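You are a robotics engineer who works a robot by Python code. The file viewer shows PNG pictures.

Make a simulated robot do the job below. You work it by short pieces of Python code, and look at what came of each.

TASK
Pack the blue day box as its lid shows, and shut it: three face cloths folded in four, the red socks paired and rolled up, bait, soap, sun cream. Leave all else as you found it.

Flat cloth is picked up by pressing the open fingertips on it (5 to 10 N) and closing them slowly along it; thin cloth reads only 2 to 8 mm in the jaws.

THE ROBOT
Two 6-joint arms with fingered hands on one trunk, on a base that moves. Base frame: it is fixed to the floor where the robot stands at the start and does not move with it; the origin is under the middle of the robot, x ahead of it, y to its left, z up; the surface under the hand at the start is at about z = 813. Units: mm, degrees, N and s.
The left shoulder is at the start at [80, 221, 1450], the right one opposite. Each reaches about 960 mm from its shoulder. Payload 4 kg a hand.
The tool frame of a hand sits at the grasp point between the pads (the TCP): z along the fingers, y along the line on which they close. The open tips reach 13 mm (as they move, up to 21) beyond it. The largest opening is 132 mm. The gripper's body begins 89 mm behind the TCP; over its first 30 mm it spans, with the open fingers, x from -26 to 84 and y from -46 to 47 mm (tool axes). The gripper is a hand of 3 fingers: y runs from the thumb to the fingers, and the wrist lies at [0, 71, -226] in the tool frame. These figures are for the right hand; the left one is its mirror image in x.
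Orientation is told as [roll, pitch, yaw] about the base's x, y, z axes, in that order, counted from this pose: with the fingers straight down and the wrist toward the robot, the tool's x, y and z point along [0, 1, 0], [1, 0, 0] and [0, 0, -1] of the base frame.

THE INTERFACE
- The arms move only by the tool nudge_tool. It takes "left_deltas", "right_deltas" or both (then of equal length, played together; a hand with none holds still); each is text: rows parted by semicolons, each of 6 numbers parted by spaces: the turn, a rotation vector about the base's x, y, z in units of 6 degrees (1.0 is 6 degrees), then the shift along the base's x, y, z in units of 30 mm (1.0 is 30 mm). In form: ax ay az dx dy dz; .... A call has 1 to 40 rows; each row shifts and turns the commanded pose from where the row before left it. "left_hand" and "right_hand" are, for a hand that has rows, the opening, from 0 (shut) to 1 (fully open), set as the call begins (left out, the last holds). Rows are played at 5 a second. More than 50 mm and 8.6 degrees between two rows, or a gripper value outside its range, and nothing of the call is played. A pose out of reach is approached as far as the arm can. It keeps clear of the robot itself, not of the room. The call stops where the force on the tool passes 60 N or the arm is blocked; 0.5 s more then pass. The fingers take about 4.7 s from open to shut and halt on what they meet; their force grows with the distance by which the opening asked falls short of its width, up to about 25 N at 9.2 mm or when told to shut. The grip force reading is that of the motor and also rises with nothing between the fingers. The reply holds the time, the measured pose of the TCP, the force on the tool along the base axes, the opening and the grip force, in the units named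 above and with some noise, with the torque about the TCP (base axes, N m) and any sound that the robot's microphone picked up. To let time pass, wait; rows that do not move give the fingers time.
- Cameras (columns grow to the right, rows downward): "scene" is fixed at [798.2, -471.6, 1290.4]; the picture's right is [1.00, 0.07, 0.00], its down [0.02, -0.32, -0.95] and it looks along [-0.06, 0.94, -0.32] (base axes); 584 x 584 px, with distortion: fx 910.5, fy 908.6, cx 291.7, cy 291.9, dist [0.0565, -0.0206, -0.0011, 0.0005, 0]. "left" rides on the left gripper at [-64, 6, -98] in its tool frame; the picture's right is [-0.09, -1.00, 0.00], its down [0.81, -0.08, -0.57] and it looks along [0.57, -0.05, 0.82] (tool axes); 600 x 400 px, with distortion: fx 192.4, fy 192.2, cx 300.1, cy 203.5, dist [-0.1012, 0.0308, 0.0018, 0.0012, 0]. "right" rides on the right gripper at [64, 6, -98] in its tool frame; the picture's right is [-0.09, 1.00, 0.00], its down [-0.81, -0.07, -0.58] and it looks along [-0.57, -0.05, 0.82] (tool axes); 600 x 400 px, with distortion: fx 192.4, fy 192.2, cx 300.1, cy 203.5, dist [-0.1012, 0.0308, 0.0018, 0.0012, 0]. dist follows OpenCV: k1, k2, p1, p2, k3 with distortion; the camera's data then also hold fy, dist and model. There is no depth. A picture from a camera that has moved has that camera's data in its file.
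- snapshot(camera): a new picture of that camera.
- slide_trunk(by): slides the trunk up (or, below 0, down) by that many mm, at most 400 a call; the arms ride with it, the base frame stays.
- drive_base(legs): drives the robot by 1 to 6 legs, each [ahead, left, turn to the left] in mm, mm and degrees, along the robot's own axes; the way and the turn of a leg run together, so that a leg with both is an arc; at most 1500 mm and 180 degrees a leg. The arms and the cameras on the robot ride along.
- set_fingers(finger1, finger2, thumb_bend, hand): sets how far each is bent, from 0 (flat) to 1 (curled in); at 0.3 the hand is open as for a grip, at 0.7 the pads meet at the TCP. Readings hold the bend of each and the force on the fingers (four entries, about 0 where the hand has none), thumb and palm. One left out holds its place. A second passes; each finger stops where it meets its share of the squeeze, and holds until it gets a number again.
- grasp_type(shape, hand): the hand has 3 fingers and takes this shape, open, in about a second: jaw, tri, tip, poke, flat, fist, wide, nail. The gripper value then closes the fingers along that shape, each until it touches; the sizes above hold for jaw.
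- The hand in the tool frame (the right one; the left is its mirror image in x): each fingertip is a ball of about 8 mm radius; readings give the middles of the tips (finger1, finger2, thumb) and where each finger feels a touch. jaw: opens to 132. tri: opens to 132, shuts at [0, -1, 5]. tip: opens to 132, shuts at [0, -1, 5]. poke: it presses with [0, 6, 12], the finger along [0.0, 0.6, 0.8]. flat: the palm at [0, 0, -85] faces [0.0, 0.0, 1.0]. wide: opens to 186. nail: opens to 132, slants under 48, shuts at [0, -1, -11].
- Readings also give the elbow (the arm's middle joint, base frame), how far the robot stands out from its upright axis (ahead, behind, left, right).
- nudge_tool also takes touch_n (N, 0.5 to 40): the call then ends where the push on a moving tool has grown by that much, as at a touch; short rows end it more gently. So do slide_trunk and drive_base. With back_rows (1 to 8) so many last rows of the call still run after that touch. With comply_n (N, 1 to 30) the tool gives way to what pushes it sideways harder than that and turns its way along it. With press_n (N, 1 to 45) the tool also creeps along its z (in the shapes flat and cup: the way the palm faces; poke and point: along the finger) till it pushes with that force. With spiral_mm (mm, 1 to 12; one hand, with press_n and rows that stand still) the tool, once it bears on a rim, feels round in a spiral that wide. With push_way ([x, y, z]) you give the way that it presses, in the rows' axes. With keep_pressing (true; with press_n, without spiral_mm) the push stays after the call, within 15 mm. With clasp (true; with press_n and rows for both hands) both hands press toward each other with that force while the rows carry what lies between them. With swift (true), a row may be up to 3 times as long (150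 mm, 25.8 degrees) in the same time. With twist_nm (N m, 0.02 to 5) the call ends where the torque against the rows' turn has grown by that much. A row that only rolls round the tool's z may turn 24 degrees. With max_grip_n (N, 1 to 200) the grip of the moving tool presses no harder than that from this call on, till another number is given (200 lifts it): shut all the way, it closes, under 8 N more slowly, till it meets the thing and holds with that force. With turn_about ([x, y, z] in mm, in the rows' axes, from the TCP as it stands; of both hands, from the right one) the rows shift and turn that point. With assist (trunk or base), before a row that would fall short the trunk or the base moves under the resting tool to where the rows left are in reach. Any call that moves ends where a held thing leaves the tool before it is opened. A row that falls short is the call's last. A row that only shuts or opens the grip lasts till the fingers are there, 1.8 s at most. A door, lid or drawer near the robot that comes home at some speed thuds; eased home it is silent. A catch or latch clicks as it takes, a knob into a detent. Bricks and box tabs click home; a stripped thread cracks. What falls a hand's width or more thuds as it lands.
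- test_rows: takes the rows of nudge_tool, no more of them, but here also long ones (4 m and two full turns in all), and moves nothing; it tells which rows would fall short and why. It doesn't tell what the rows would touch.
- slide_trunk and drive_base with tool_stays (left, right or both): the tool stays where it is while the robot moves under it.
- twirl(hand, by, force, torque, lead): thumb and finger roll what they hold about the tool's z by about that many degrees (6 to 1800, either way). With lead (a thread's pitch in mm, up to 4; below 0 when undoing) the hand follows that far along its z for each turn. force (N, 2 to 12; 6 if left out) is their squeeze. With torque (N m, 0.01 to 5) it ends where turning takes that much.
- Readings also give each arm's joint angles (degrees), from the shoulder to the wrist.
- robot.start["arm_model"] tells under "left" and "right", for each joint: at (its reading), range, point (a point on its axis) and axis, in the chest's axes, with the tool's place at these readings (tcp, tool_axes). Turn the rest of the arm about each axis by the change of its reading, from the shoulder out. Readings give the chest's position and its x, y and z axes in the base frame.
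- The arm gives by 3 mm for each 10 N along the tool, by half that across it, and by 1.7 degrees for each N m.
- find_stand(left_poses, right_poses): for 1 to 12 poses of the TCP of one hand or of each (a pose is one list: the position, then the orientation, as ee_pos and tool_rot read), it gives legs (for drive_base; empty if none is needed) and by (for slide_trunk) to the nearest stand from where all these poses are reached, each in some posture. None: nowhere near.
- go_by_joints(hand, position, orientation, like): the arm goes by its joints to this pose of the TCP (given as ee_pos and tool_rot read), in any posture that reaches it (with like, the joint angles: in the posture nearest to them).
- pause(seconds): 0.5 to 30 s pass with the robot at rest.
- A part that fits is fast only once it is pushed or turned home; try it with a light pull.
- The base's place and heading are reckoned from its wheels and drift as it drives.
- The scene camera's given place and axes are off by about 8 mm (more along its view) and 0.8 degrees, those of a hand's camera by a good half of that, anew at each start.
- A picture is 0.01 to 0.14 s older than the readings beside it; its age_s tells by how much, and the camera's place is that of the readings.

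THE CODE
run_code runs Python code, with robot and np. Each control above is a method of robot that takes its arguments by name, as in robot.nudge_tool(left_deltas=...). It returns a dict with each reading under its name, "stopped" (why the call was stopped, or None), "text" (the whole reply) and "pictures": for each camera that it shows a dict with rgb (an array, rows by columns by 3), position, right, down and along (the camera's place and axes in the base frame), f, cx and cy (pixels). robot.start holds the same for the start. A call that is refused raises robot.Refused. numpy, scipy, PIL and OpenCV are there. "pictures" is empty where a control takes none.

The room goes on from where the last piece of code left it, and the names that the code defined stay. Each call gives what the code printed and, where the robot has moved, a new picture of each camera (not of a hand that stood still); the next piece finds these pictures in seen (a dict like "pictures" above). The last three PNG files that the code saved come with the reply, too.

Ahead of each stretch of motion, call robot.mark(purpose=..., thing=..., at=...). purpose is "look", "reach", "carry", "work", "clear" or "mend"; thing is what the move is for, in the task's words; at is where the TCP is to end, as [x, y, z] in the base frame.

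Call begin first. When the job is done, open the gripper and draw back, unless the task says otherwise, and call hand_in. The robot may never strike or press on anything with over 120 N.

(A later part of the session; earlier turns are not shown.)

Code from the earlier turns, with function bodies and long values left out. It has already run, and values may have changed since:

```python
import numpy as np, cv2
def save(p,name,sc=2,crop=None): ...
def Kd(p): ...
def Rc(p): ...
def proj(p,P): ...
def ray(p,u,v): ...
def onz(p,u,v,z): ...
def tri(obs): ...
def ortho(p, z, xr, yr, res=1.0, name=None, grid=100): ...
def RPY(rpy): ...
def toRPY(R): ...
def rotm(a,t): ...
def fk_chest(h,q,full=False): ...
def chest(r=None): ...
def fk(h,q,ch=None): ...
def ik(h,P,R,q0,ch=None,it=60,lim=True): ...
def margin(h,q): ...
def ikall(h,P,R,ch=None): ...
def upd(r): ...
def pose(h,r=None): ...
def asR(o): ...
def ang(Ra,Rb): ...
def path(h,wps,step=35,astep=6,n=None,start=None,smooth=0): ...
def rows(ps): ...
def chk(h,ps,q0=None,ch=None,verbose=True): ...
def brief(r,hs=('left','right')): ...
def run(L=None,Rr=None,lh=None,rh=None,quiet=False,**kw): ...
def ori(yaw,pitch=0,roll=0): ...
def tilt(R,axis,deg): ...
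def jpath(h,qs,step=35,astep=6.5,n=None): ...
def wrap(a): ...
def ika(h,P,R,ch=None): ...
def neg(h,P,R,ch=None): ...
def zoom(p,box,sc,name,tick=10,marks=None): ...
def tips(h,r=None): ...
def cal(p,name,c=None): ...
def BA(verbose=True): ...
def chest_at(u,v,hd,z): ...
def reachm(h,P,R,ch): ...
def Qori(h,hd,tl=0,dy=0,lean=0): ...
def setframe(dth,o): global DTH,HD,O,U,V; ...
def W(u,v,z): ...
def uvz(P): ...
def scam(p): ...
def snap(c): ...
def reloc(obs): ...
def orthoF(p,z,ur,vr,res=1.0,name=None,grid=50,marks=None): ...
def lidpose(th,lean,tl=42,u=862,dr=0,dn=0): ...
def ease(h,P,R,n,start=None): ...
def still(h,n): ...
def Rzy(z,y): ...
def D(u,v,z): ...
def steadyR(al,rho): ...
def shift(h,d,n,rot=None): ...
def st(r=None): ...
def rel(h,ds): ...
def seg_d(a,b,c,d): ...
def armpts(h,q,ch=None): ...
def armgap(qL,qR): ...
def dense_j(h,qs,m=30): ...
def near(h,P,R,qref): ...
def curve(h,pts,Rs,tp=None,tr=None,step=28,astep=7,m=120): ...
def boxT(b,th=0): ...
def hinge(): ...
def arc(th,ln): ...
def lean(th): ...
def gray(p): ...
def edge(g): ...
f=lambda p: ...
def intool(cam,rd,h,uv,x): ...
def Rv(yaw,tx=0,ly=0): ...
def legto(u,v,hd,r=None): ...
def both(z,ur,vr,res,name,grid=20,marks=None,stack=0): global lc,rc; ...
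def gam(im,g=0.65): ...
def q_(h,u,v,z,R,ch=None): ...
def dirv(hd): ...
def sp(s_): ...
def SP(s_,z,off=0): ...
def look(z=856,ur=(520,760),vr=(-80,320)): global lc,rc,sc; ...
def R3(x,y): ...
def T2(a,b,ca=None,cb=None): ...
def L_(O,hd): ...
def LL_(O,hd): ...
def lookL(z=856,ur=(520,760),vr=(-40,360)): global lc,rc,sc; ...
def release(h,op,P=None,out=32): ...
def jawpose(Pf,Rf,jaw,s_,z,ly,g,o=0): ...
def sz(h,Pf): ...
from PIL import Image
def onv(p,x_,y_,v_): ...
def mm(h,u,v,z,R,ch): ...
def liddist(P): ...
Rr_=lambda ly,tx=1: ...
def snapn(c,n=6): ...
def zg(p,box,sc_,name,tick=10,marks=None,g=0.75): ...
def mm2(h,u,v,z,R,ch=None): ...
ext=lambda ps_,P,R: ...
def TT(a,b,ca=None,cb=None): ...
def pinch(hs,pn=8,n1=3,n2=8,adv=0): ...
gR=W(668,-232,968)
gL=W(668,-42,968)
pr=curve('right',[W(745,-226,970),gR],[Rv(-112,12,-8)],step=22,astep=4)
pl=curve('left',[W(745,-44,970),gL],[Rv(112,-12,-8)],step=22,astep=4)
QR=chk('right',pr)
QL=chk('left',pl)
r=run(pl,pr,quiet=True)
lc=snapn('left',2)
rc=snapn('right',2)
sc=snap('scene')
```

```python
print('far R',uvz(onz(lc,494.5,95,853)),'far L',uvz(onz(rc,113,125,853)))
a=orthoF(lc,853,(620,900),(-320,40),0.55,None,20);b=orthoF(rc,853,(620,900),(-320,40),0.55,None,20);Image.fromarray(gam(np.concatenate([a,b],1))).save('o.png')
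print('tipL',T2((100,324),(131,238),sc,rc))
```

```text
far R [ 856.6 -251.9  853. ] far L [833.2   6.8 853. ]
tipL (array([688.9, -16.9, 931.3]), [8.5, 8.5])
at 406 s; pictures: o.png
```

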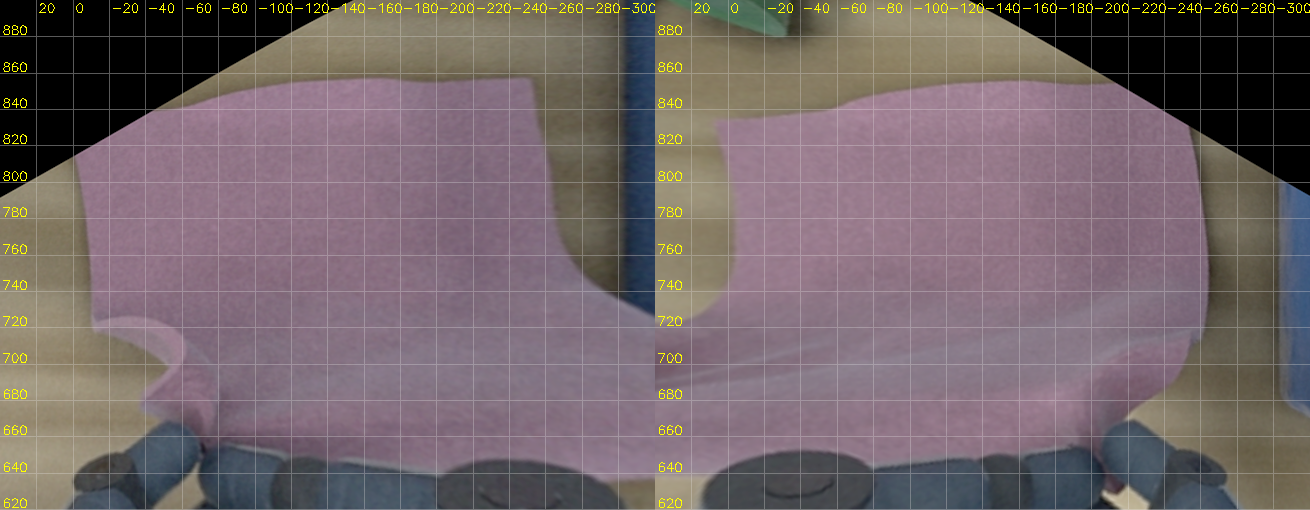

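```python
def CF(c,hd):
    """cloth frame: c=(u,v) middle of far edge, hd heading of the cloth's depth axis; returns f(d,o,z), d<0 toward robot, o to the left"""
    e=dirv(hd);n_=np.array([-e[1],e[0]]);c=np.array(c,float)
    return lambda d,o,z:W(*(c+e*d+n_*o),z)
Fp=CF((848,-122),5.3)
gL=Fp(-32,92,893);gR=Fp(-32,-92,893)
pl=curve('left',[Fp(-110,92,962),Fp(-58,92,925),gL],[Rv(108,-6,-6),Rv(103,2,-4)],step=15,astep=4)
pr=curve('right',[Fp(-110,-92,962),Fp(-58,-92,925),gR],[Rv(-103,6,-6),Rv(-95,-2,-4)],step=15,astep=4)
n_=max(len(pl),len(pr))-1;pl=path('left',pl[1:],n=n_);pr=path('right',pr[1:],n=n_)
QR=chk('right',pr);QL=chk('left',pl);print([round(np.linalg.norm(a[0]-b[0])) for a,b in zip(pl,pr)])
robot.mark(purpose='work',thing='pink face cloth (first fold)',at=gR.tolist())
r=run(pl,pr,quiet=True);print(r['stopped']);st()
def view2(ur,vr,z=858):
    global lc,rc,sc
    lc=snapn('left',2);rc=snapn('right',2);sc=snap('scene')
    im=np.concatenate([gam(lc['rgb'][20:320,160:600]),gam(rc['rgb'][20:320,0:440])],0);Image.fromarray(im).resize((1056,1440),Image.LANCZOS).save('z1.png')
    a=orthoF(lc,z,ur,vr,0.55,None,20);b=orthoF(rc,z,ur,vr,0.55,None,20);Image.fromarray(gam(np.concatenate([a,b],1))).save('o.png')
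    zg(sc,(60,260,320,460),4,'z3.png',tick=20)
view2((660,900),(-320,40))
```

```text
right n 13 err 0.0 margin 20.1 maxdj 5.4 end q [  1.5  17.2   0.   77.1  43.8 -89.9  99.4]
left n 13 err 0.0 margin 25.3 maxdj 4.8 end q [-11.4  17.4   0.   76.7  41.9 -80.1 109.8]
[188, 187, 186, 185, 185, 184, 184, 184, 184, 184, 184, 184, 184, 184]
None
  left uvz [807.9 -33.4 892.7] F uvz [-0.6  0.5 -0.4] ff [0.1, 0.1, 0.0, 0.0, 0.1, 0.1] tips [[-12.6, 7.8, 4.7], [11.8, -1.1, 3.9], [0.1, -4.7, 1.9]]
  right uvz [ 824.1 -217.3  892.3] F uvz [-0.5  0.7 -0.7] ff [0.0, 0.1, 0.1, 0.0, 0.0, 0.1] tips [[12.8, 8.5, 3.8], [-12.6, 1.2, 0.5], [0.5, -3.5, 0.0]]
at 409 s; pictures: scene, right, left, z1.png, o.png, z3.png
```

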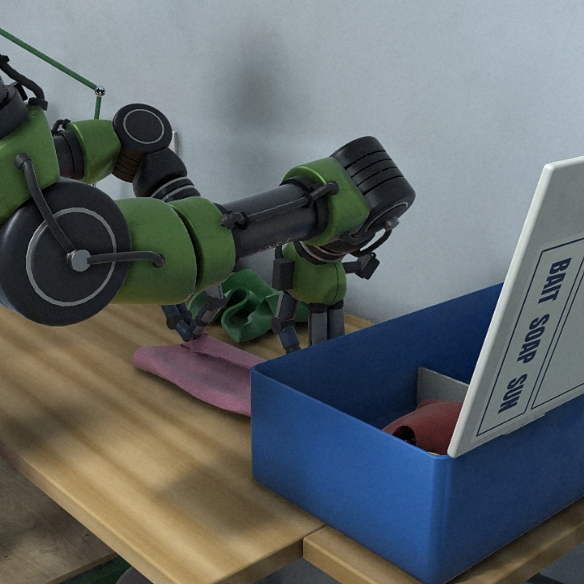

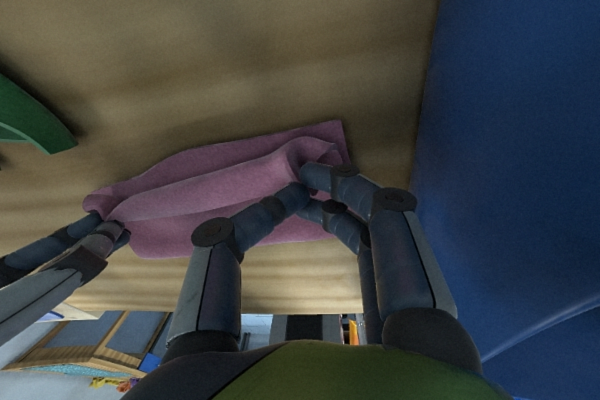

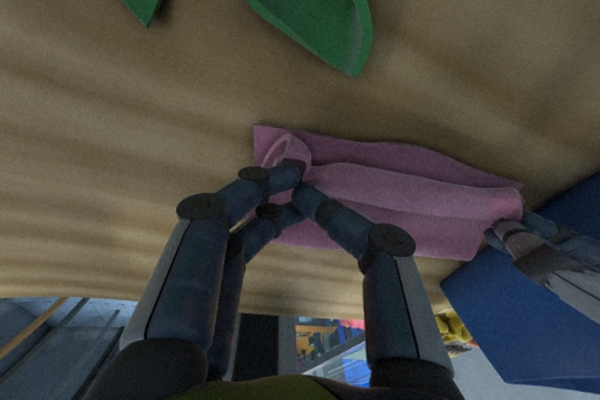

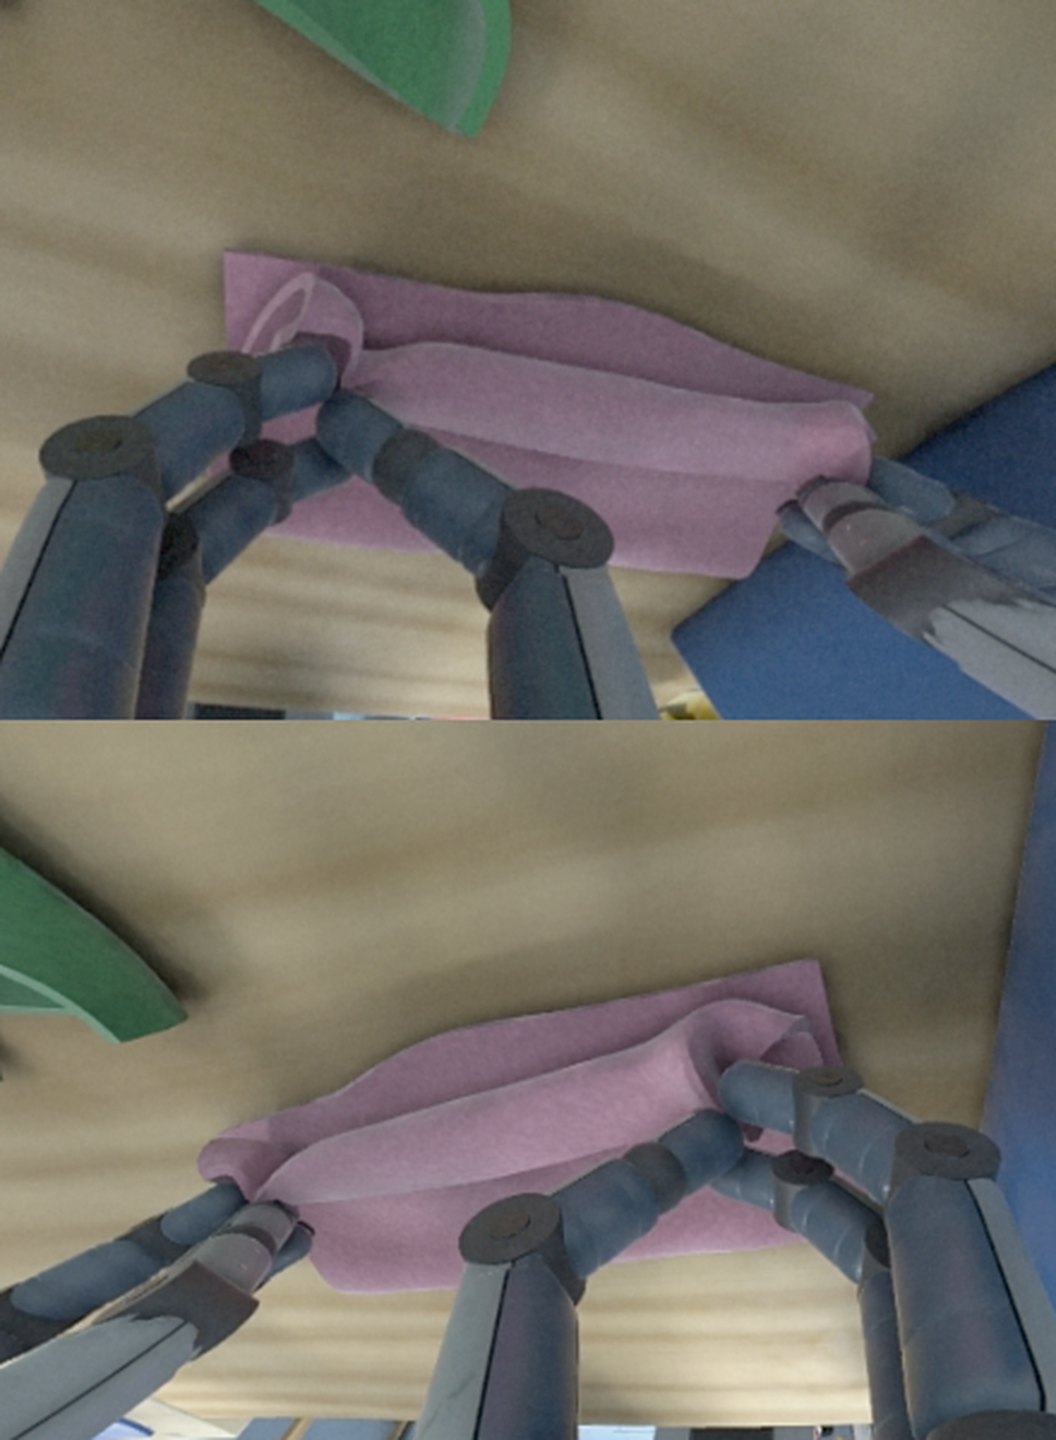

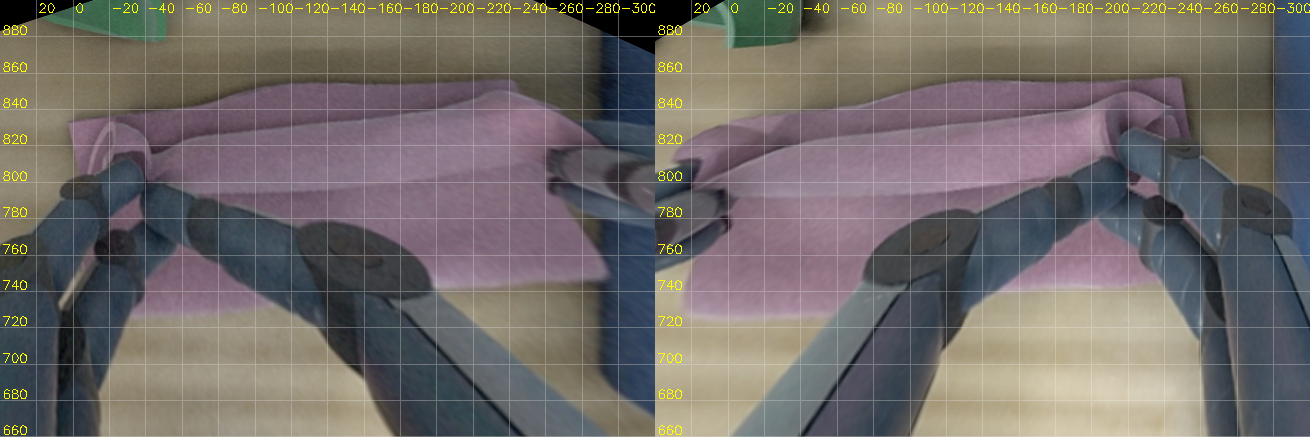

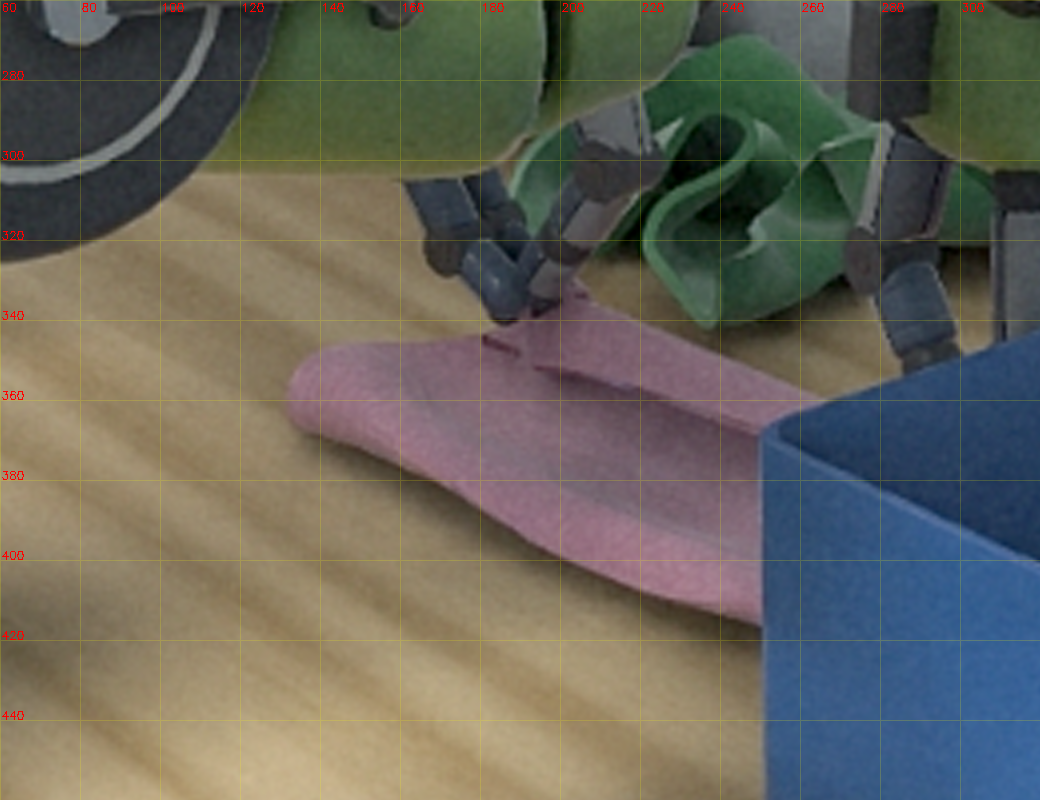

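```python
for px in[(136,368),(160,377),(200,400),(225,410),(250,417)]:print(px,uvz(onz(sc,*px,853)),uvz(onz(sc,*px,858)))
print('fold right end',T2((471,260),(0,0),lc,lc) if 0 else '',uvz(onz(lc,471,260,872)),uvz(onz(lc,471,260,880)))
print('fold left end',T2((134,358),(140,257),sc,rc))
print('edge mid',[uvz(onz(lc,400,215,z_)) for z_ in(875,885)],[uvz(onz(sc,225,359,z_)) for z_ in(875,885)])
print('curl far',[uvz(onz(lc,400,172,z_)) for z_ in(870,880)])
```

```text
(136, 368) [738.6 -15.  853. ] [732.4 -25.1 858. ]
(160, 377) [745.  -57.1 853. ] [738.8 -66.7 858. ]
(200, 400) [ 742.5 -140.4  853. ] [ 736.3 -149.1  858. ]
(225, 410) [ 747.8 -179.4  853. ] [ 741.5 -187.6  858. ]
(250, 417) [ 757.4 -211.   853. ] [ 751.  -218.9  858. ]
fold right end  [ 762.2 -263.6  872. ] [ 769.7 -245.9  880. ]
fold left end (array([743.3,  -1.6, 865.5]), [4.7, 4.7])
edge mid [array([ 801.5, -125.3,  875. ]), array([ 807.6, -114.9,  885. ])] [array([ 804.9, -106.6,  875. ]), array([ 790.4, -125.6,  885. ])]
curl far [array([ 834.1, -104.6,  870. ]), array([837.2, -96.4, 880. ])]
at 409 s; pictures: none, as the robot has not moved
```

```python
gL=Fp(-59,92,893);gR=Fp(-59,-92,893)
pl=curve('left',[Fp(-42,92,922),Fp(-62,92,925),gL],[pose('left')[1]],step=13)
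pr=curve('right',[Fp(-42,-92,922),Fp(-62,-92,925),gR],[pose('right')[1]],step=13)
n_=max(len(pl),len(pr))-1;pl=path('left',pl[1:],n=n_);pr=path('right',pr[1:],n=n_)
robot.mark(purpose='work',thing='pink face cloth (first fold)',at=gR.tolist())
r=run(pl,pr,quiet=True);print(r['stopped']);st()
view2((660,900),(-320,40))
```

```text
None
  left uvz [780.2 -35.8 893.4] F uvz [-0.5 -0.1 -0.5] ff [0.0, 0.1, 0.0, 0.0, 0.0, 0.1] tips [[-12.6, 7.8, 4.7], [11.8, -1.1, 3.9], [0.1, -4.7, 1.9]]
  right uvz [ 798.2 -219.1  893.1] F uvz [-0.5  1.1 -0.4] ff [0.0, 0.0, 0.0, 0.1, 0.0, 0.0] tips [[12.8, 8.5, 3.8], [-12.6, 1.2, 0.5], [0.5, -3.5, 0.0]]
at 411 s; pictures: scene, right, left, z1.png, o.png, z3.png
```

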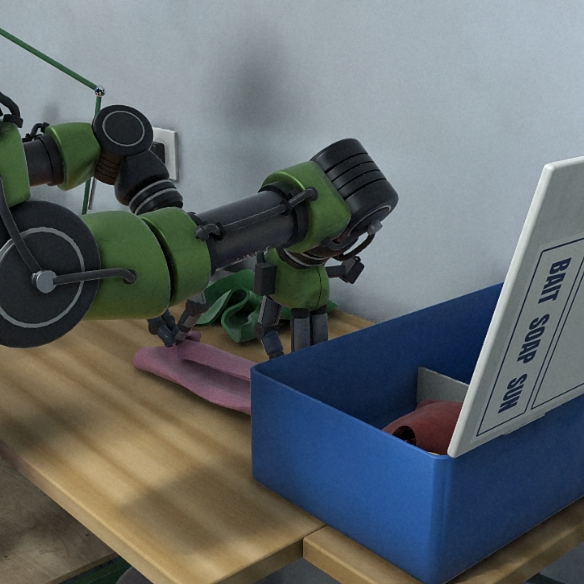

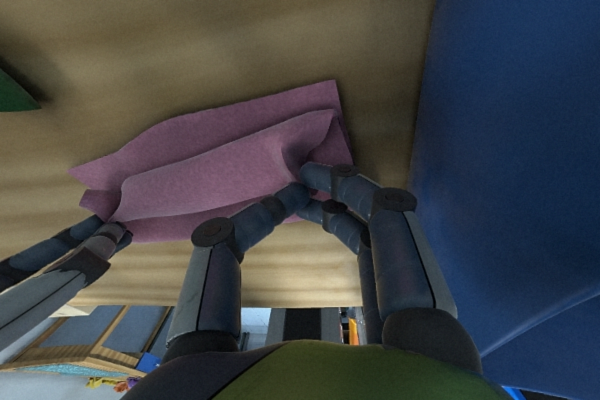

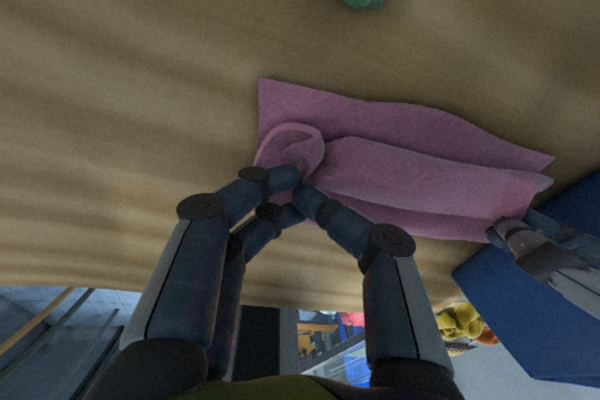

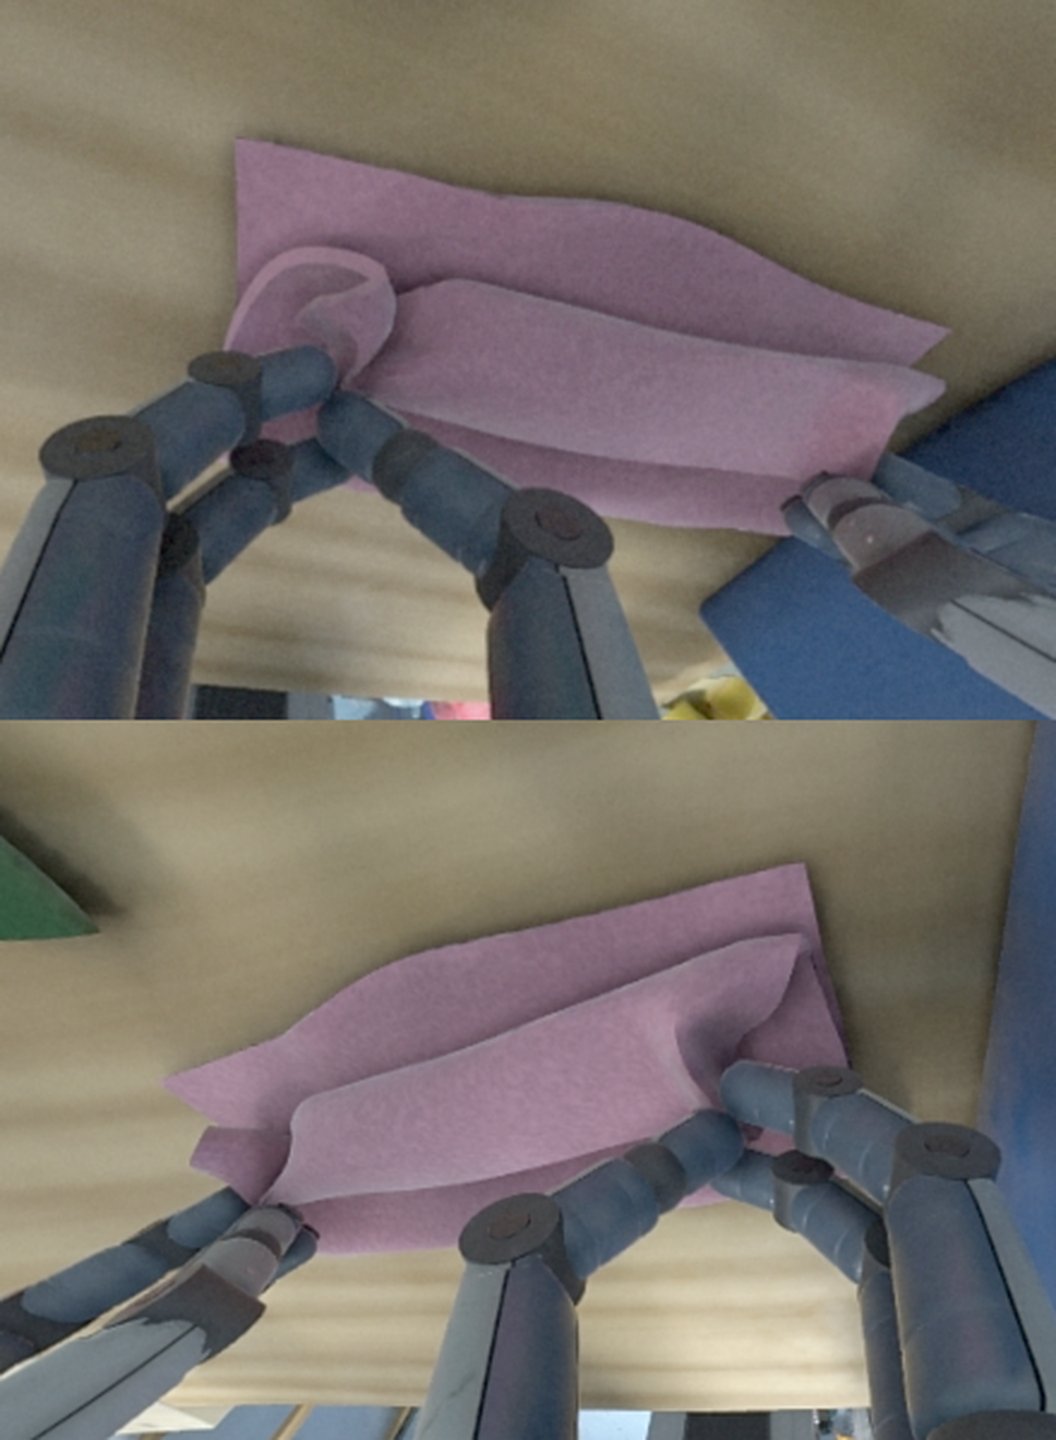

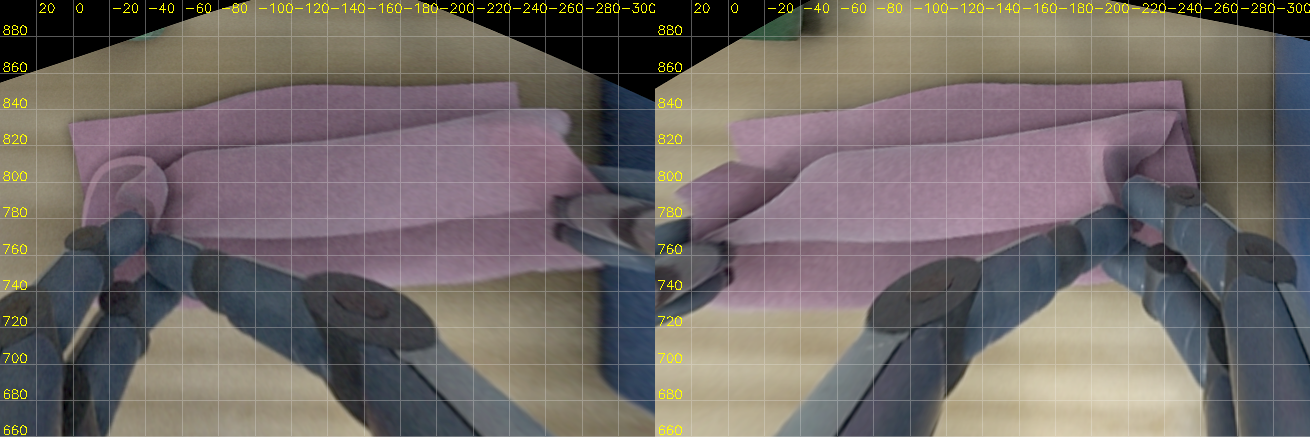

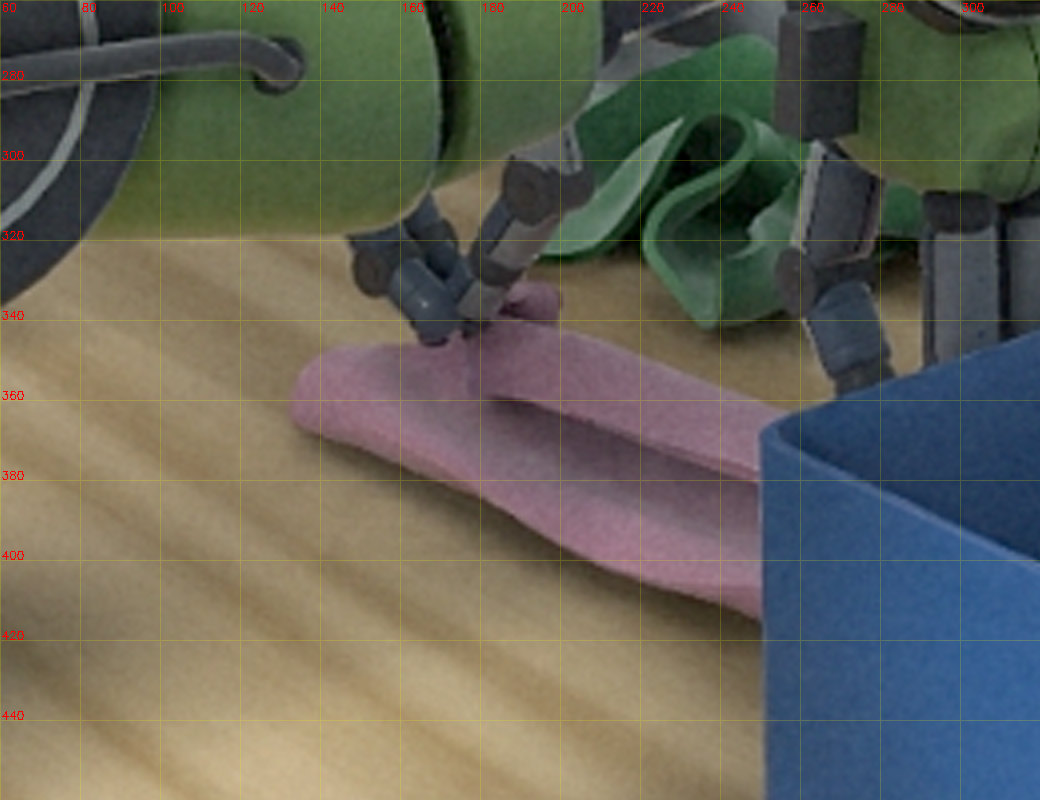

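```python
def two(F,wp,RL_,RR_,half=92,step=15,astep=4):
    pl=curve('left',[F(d,half,z_) for d,z_ in wp],RL_,step=step,astep=astep)
    pr=curve('right',[F(d,-half,z_) for d,z_ in wp],RR_,step=step,astep=astep)
    n_=max(len(pl),len(pr))-1
    pl=path('left',pl[1:],n=n_);pr=path('right',pr[1:],n=n_)
    chk('right',pr);chk('left',pl);return pl,pr
pl,pr=two(Fp,[(-75,935),(-110,966),(-138,962),(-140,944)],[Rv(105,-5,-5)],[Rv(-97,5,-5)],step=16)
robot.mark(purpose='mend',thing='pink face cloth (first fold)',at=pr[-1][0].tolist())
r=run(pl,pr,quiet=True);print(r['stopped']);st()
view2((660,900),(-320,40))
```

```text
right n 9 err 0.0 margin 17.1 maxdj 4.1 end q [  2.4  -3.6   0.  111.2  43.8 -93.7 104.4]
left n 9 err 0.0 margin 28.5 maxdj 4.0 end q [-16.7  -2.6   0.  110.2  36.9 -80.8 119.3]
None
  left uvz [700.3 -43.1 943.3] F uvz [-0.3 -0.3  0.2] ff [0.0, 0.1, 0.1, 0.0, 0.0, 0.1] tips [[-12.6, 7.8, 4.7], [11.8, -1.1, 3.9], [0.1, -4.7, 1.9]]
  right uvz [ 717.2 -226.8  943.7] F uvz [-0.6  0.7 -1.1] ff [0.0, 0.1, 0.1, 0.0, 0.1, 0.0] tips [[12.8, 8.5, 3.8], [-12.6, 1.2, 0.5], [0.5, -3.5, 0.0]]
at 414 s; pictures: scene, right, left, z1.png, o.png, z3.png
```

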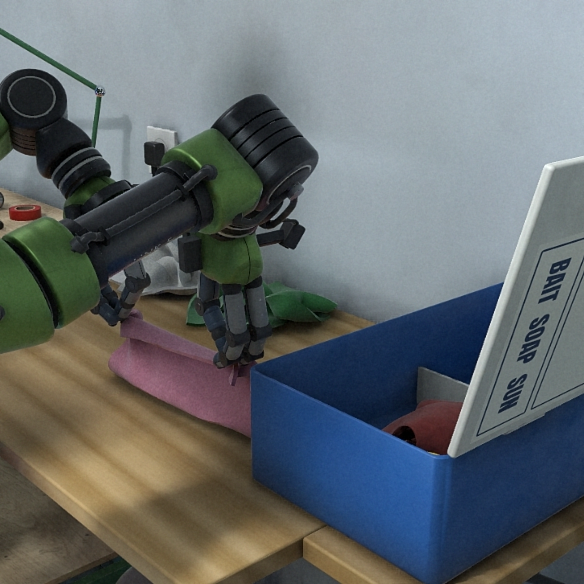

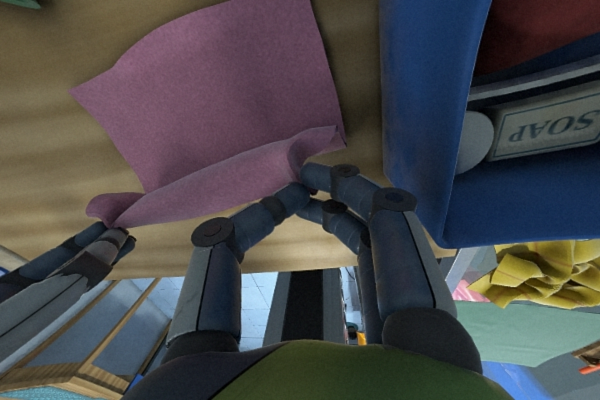

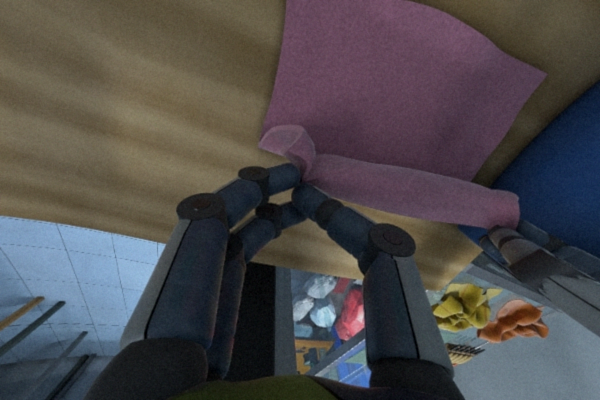

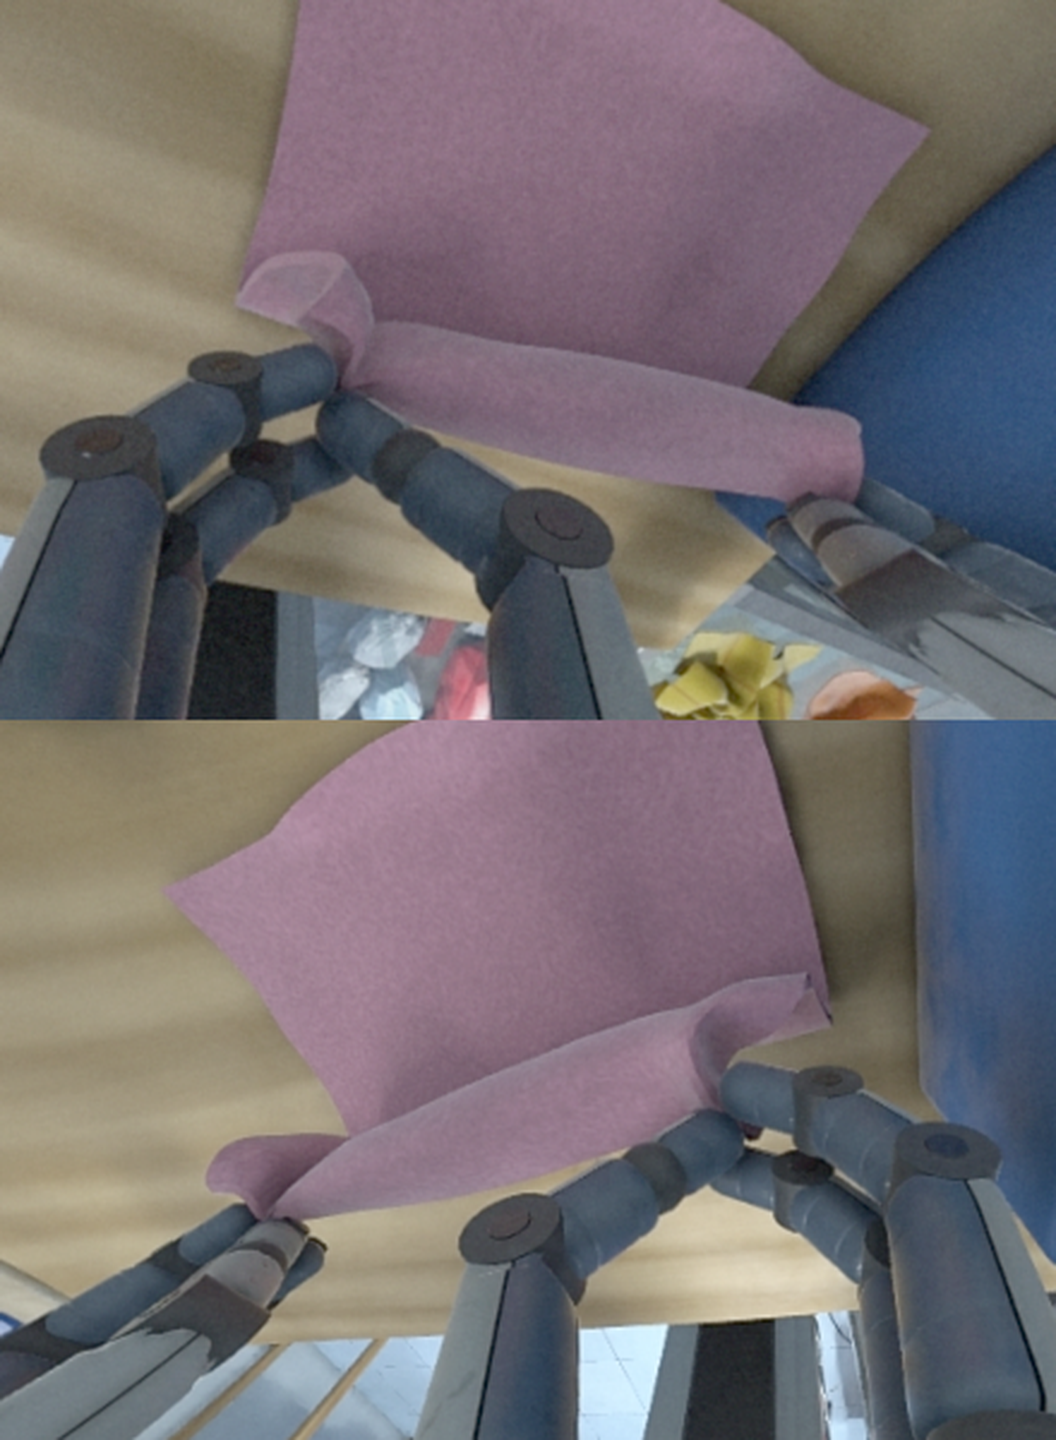

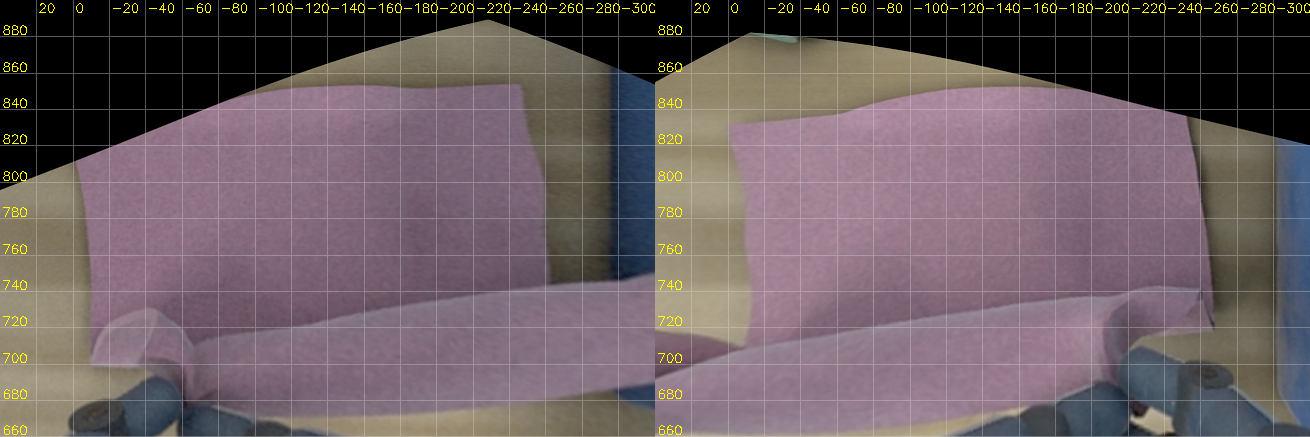

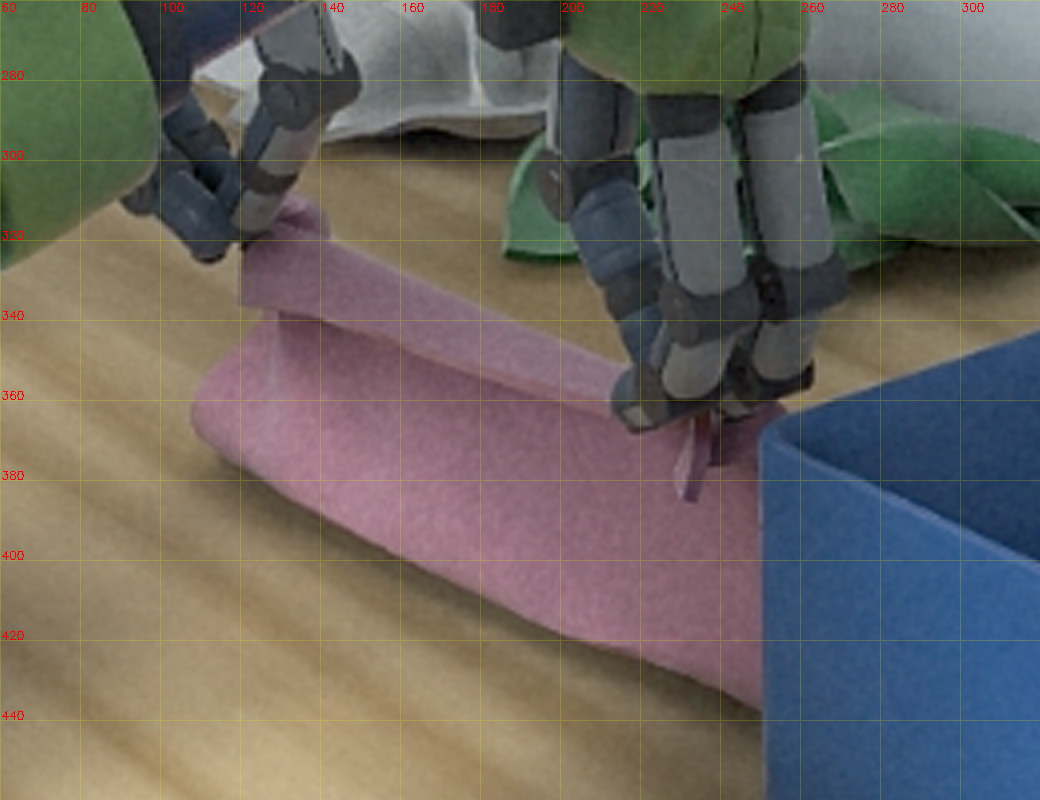

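```python
pl,pr=two(Fp,[(-106,936),(-76,917),(-60,896)],[Rv(103,2,-4)],[Rv(-95,-2,-4)],step=14)
robot.mark(purpose='work',thing='pink face cloth (first fold)',at=pr[-1][0].tolist())
r=run(pl,pr,quiet=True);print(r['stopped']);st()
view2((660,900),(-320,40))
```

```text
right n 7 err 0.0 margin 20.5 maxdj 4.3 end q [  1.7  12.4   0.   84.3  43.8 -91.8 100.9]
left n 7 err 0.0 margin 32.1 maxdj 4.3 end q [-12.3  12.7   0.   83.9  41.5 -81.3 112. ]
None
  left uvz [780.3 -35.9 896.2] F uvz [-0.6 -0.1  0. ] ff [0.0, 0.1, 0.0, 0.0, 0.0, 0.1] tips [[-12.6, 7.8, 4.7], [11.8, -1.1, 3.9], [0.1, -4.7, 1.9]]
  right uvz [ 796.8 -219.6  896.1] F uvz [-0.5  0.8 -0.9] ff [0.1, 0.0, 0.0, 0.0, 0.0, 0.0] tips [[12.8, 8.5, 3.8], [-12.6, 1.2, 0.5], [0.5, -3.5, 0.0]]
at 415 s; pictures: scene, right, left, z1.png, o.png, z3.png
```

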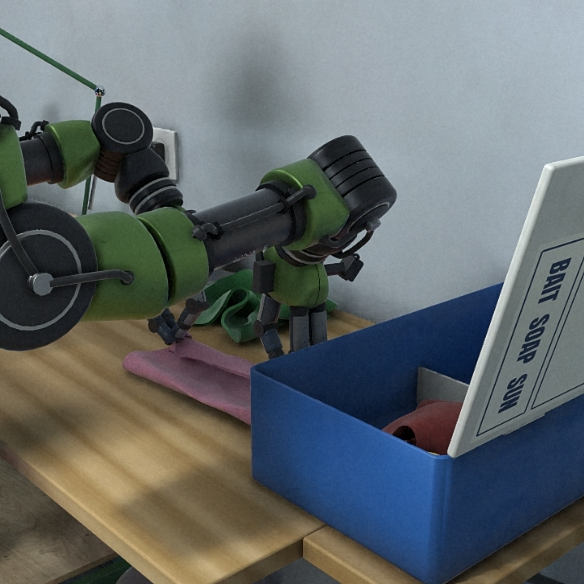

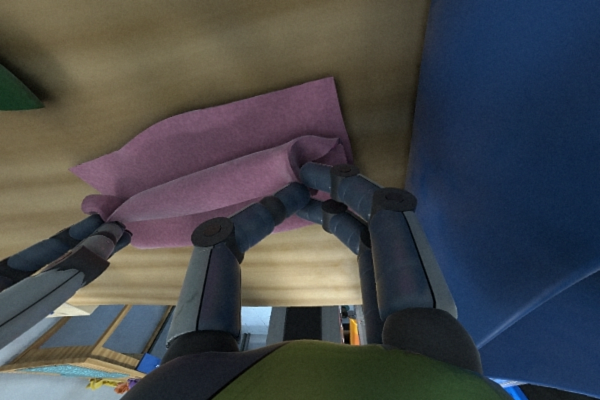

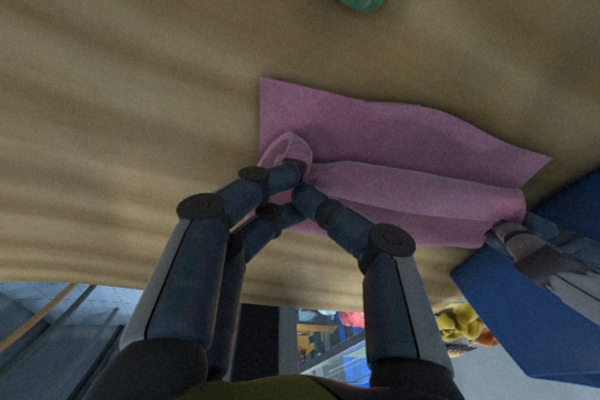

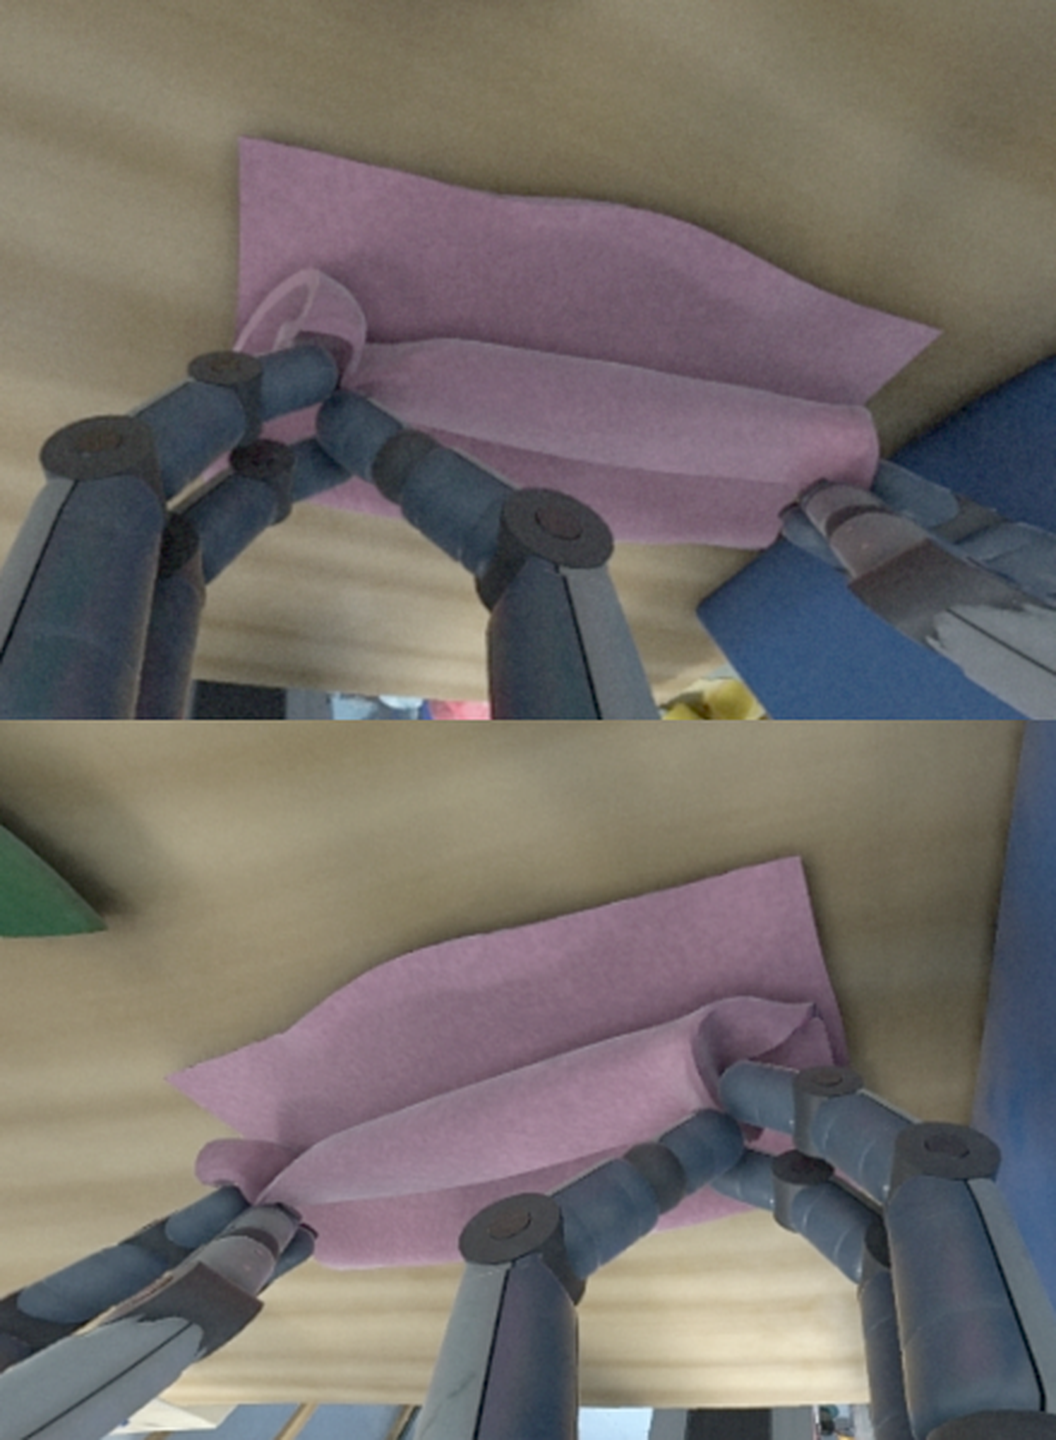

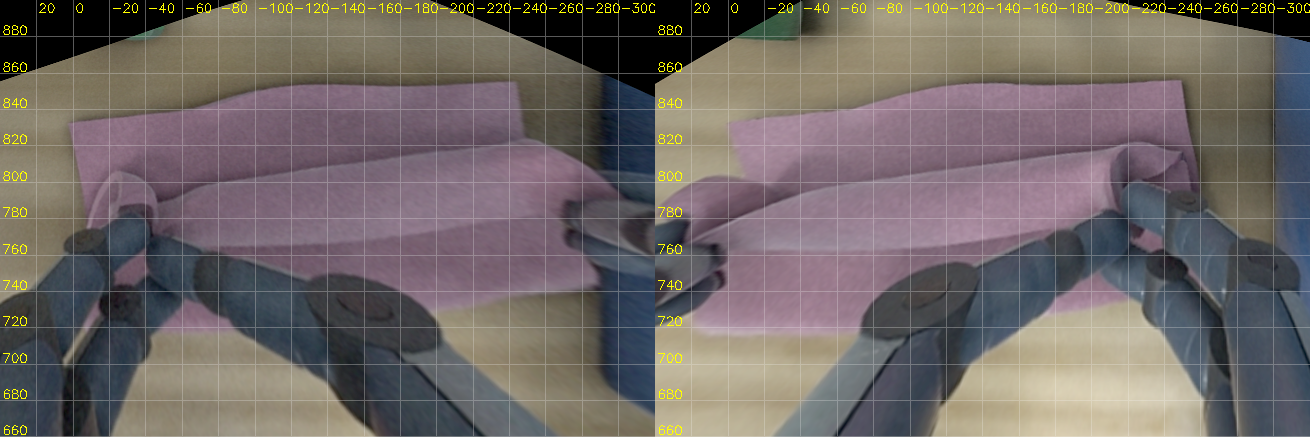

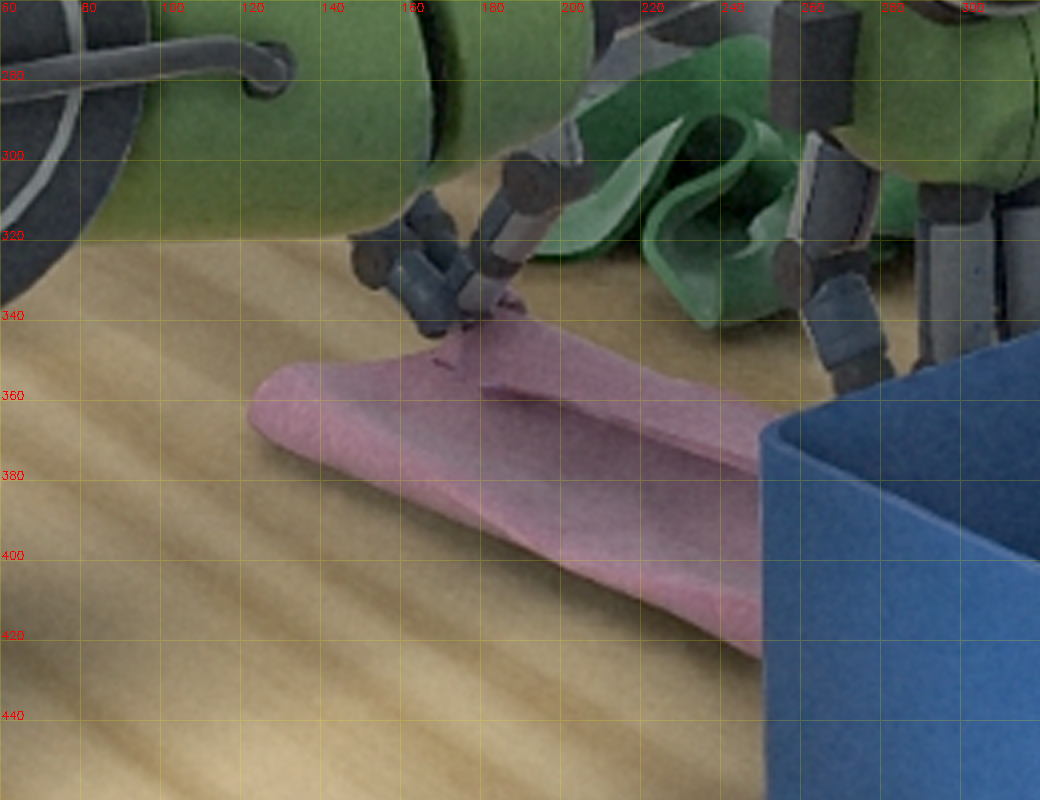

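```python
def upaway(h,ds):
    P,R=pose(h);return [(P,R)]+[(P+D(*d),R) for d in ds]
pl=upaway('left',[(0,0,0),(0,1,1),(0,3,6),(0,6,18),(2,10,35),(6,15,52),(10,20,62)])
pr=upaway('right',[(0,0,0),(0,-1,1),(0,-2,6),(0,-2,18),(0,2,35),(0,10,52),(0,20,62)])
robot.mark(purpose='clear',thing='pink face cloth',at=pr[-1][0].tolist())
r=run(pl,pr,lh=0.22,rh=0.3,quiet=True);print(r['stopped']);st()
view2((660,900),(-320,40))
```

```text
None
  left uvz [789.5 -15.5 958.2] F uvz [-0.6  0.1 -0.8] ff [0.1, 0.0, 0.0, 0.0, 0.1, 0.0] tips [[-12.7, 22.1, 4.7], [12.0, 22.8, 5.6], [-0.8, -24.9, 4.4]]
  right uvz [ 796.4 -199.2  958.5] F uvz [-0.6  0.4 -1.7] ff [0.0, 0.0, 0.0, 0.0, 0.0, 0.0] tips [[12.4, 28.0, 5.1], [-11.5, 27.9, 4.9], [-0.8, -29.7, 3.7]]
at 418 s; pictures: scene, right, left, z1.png, o.png, z3.png
```

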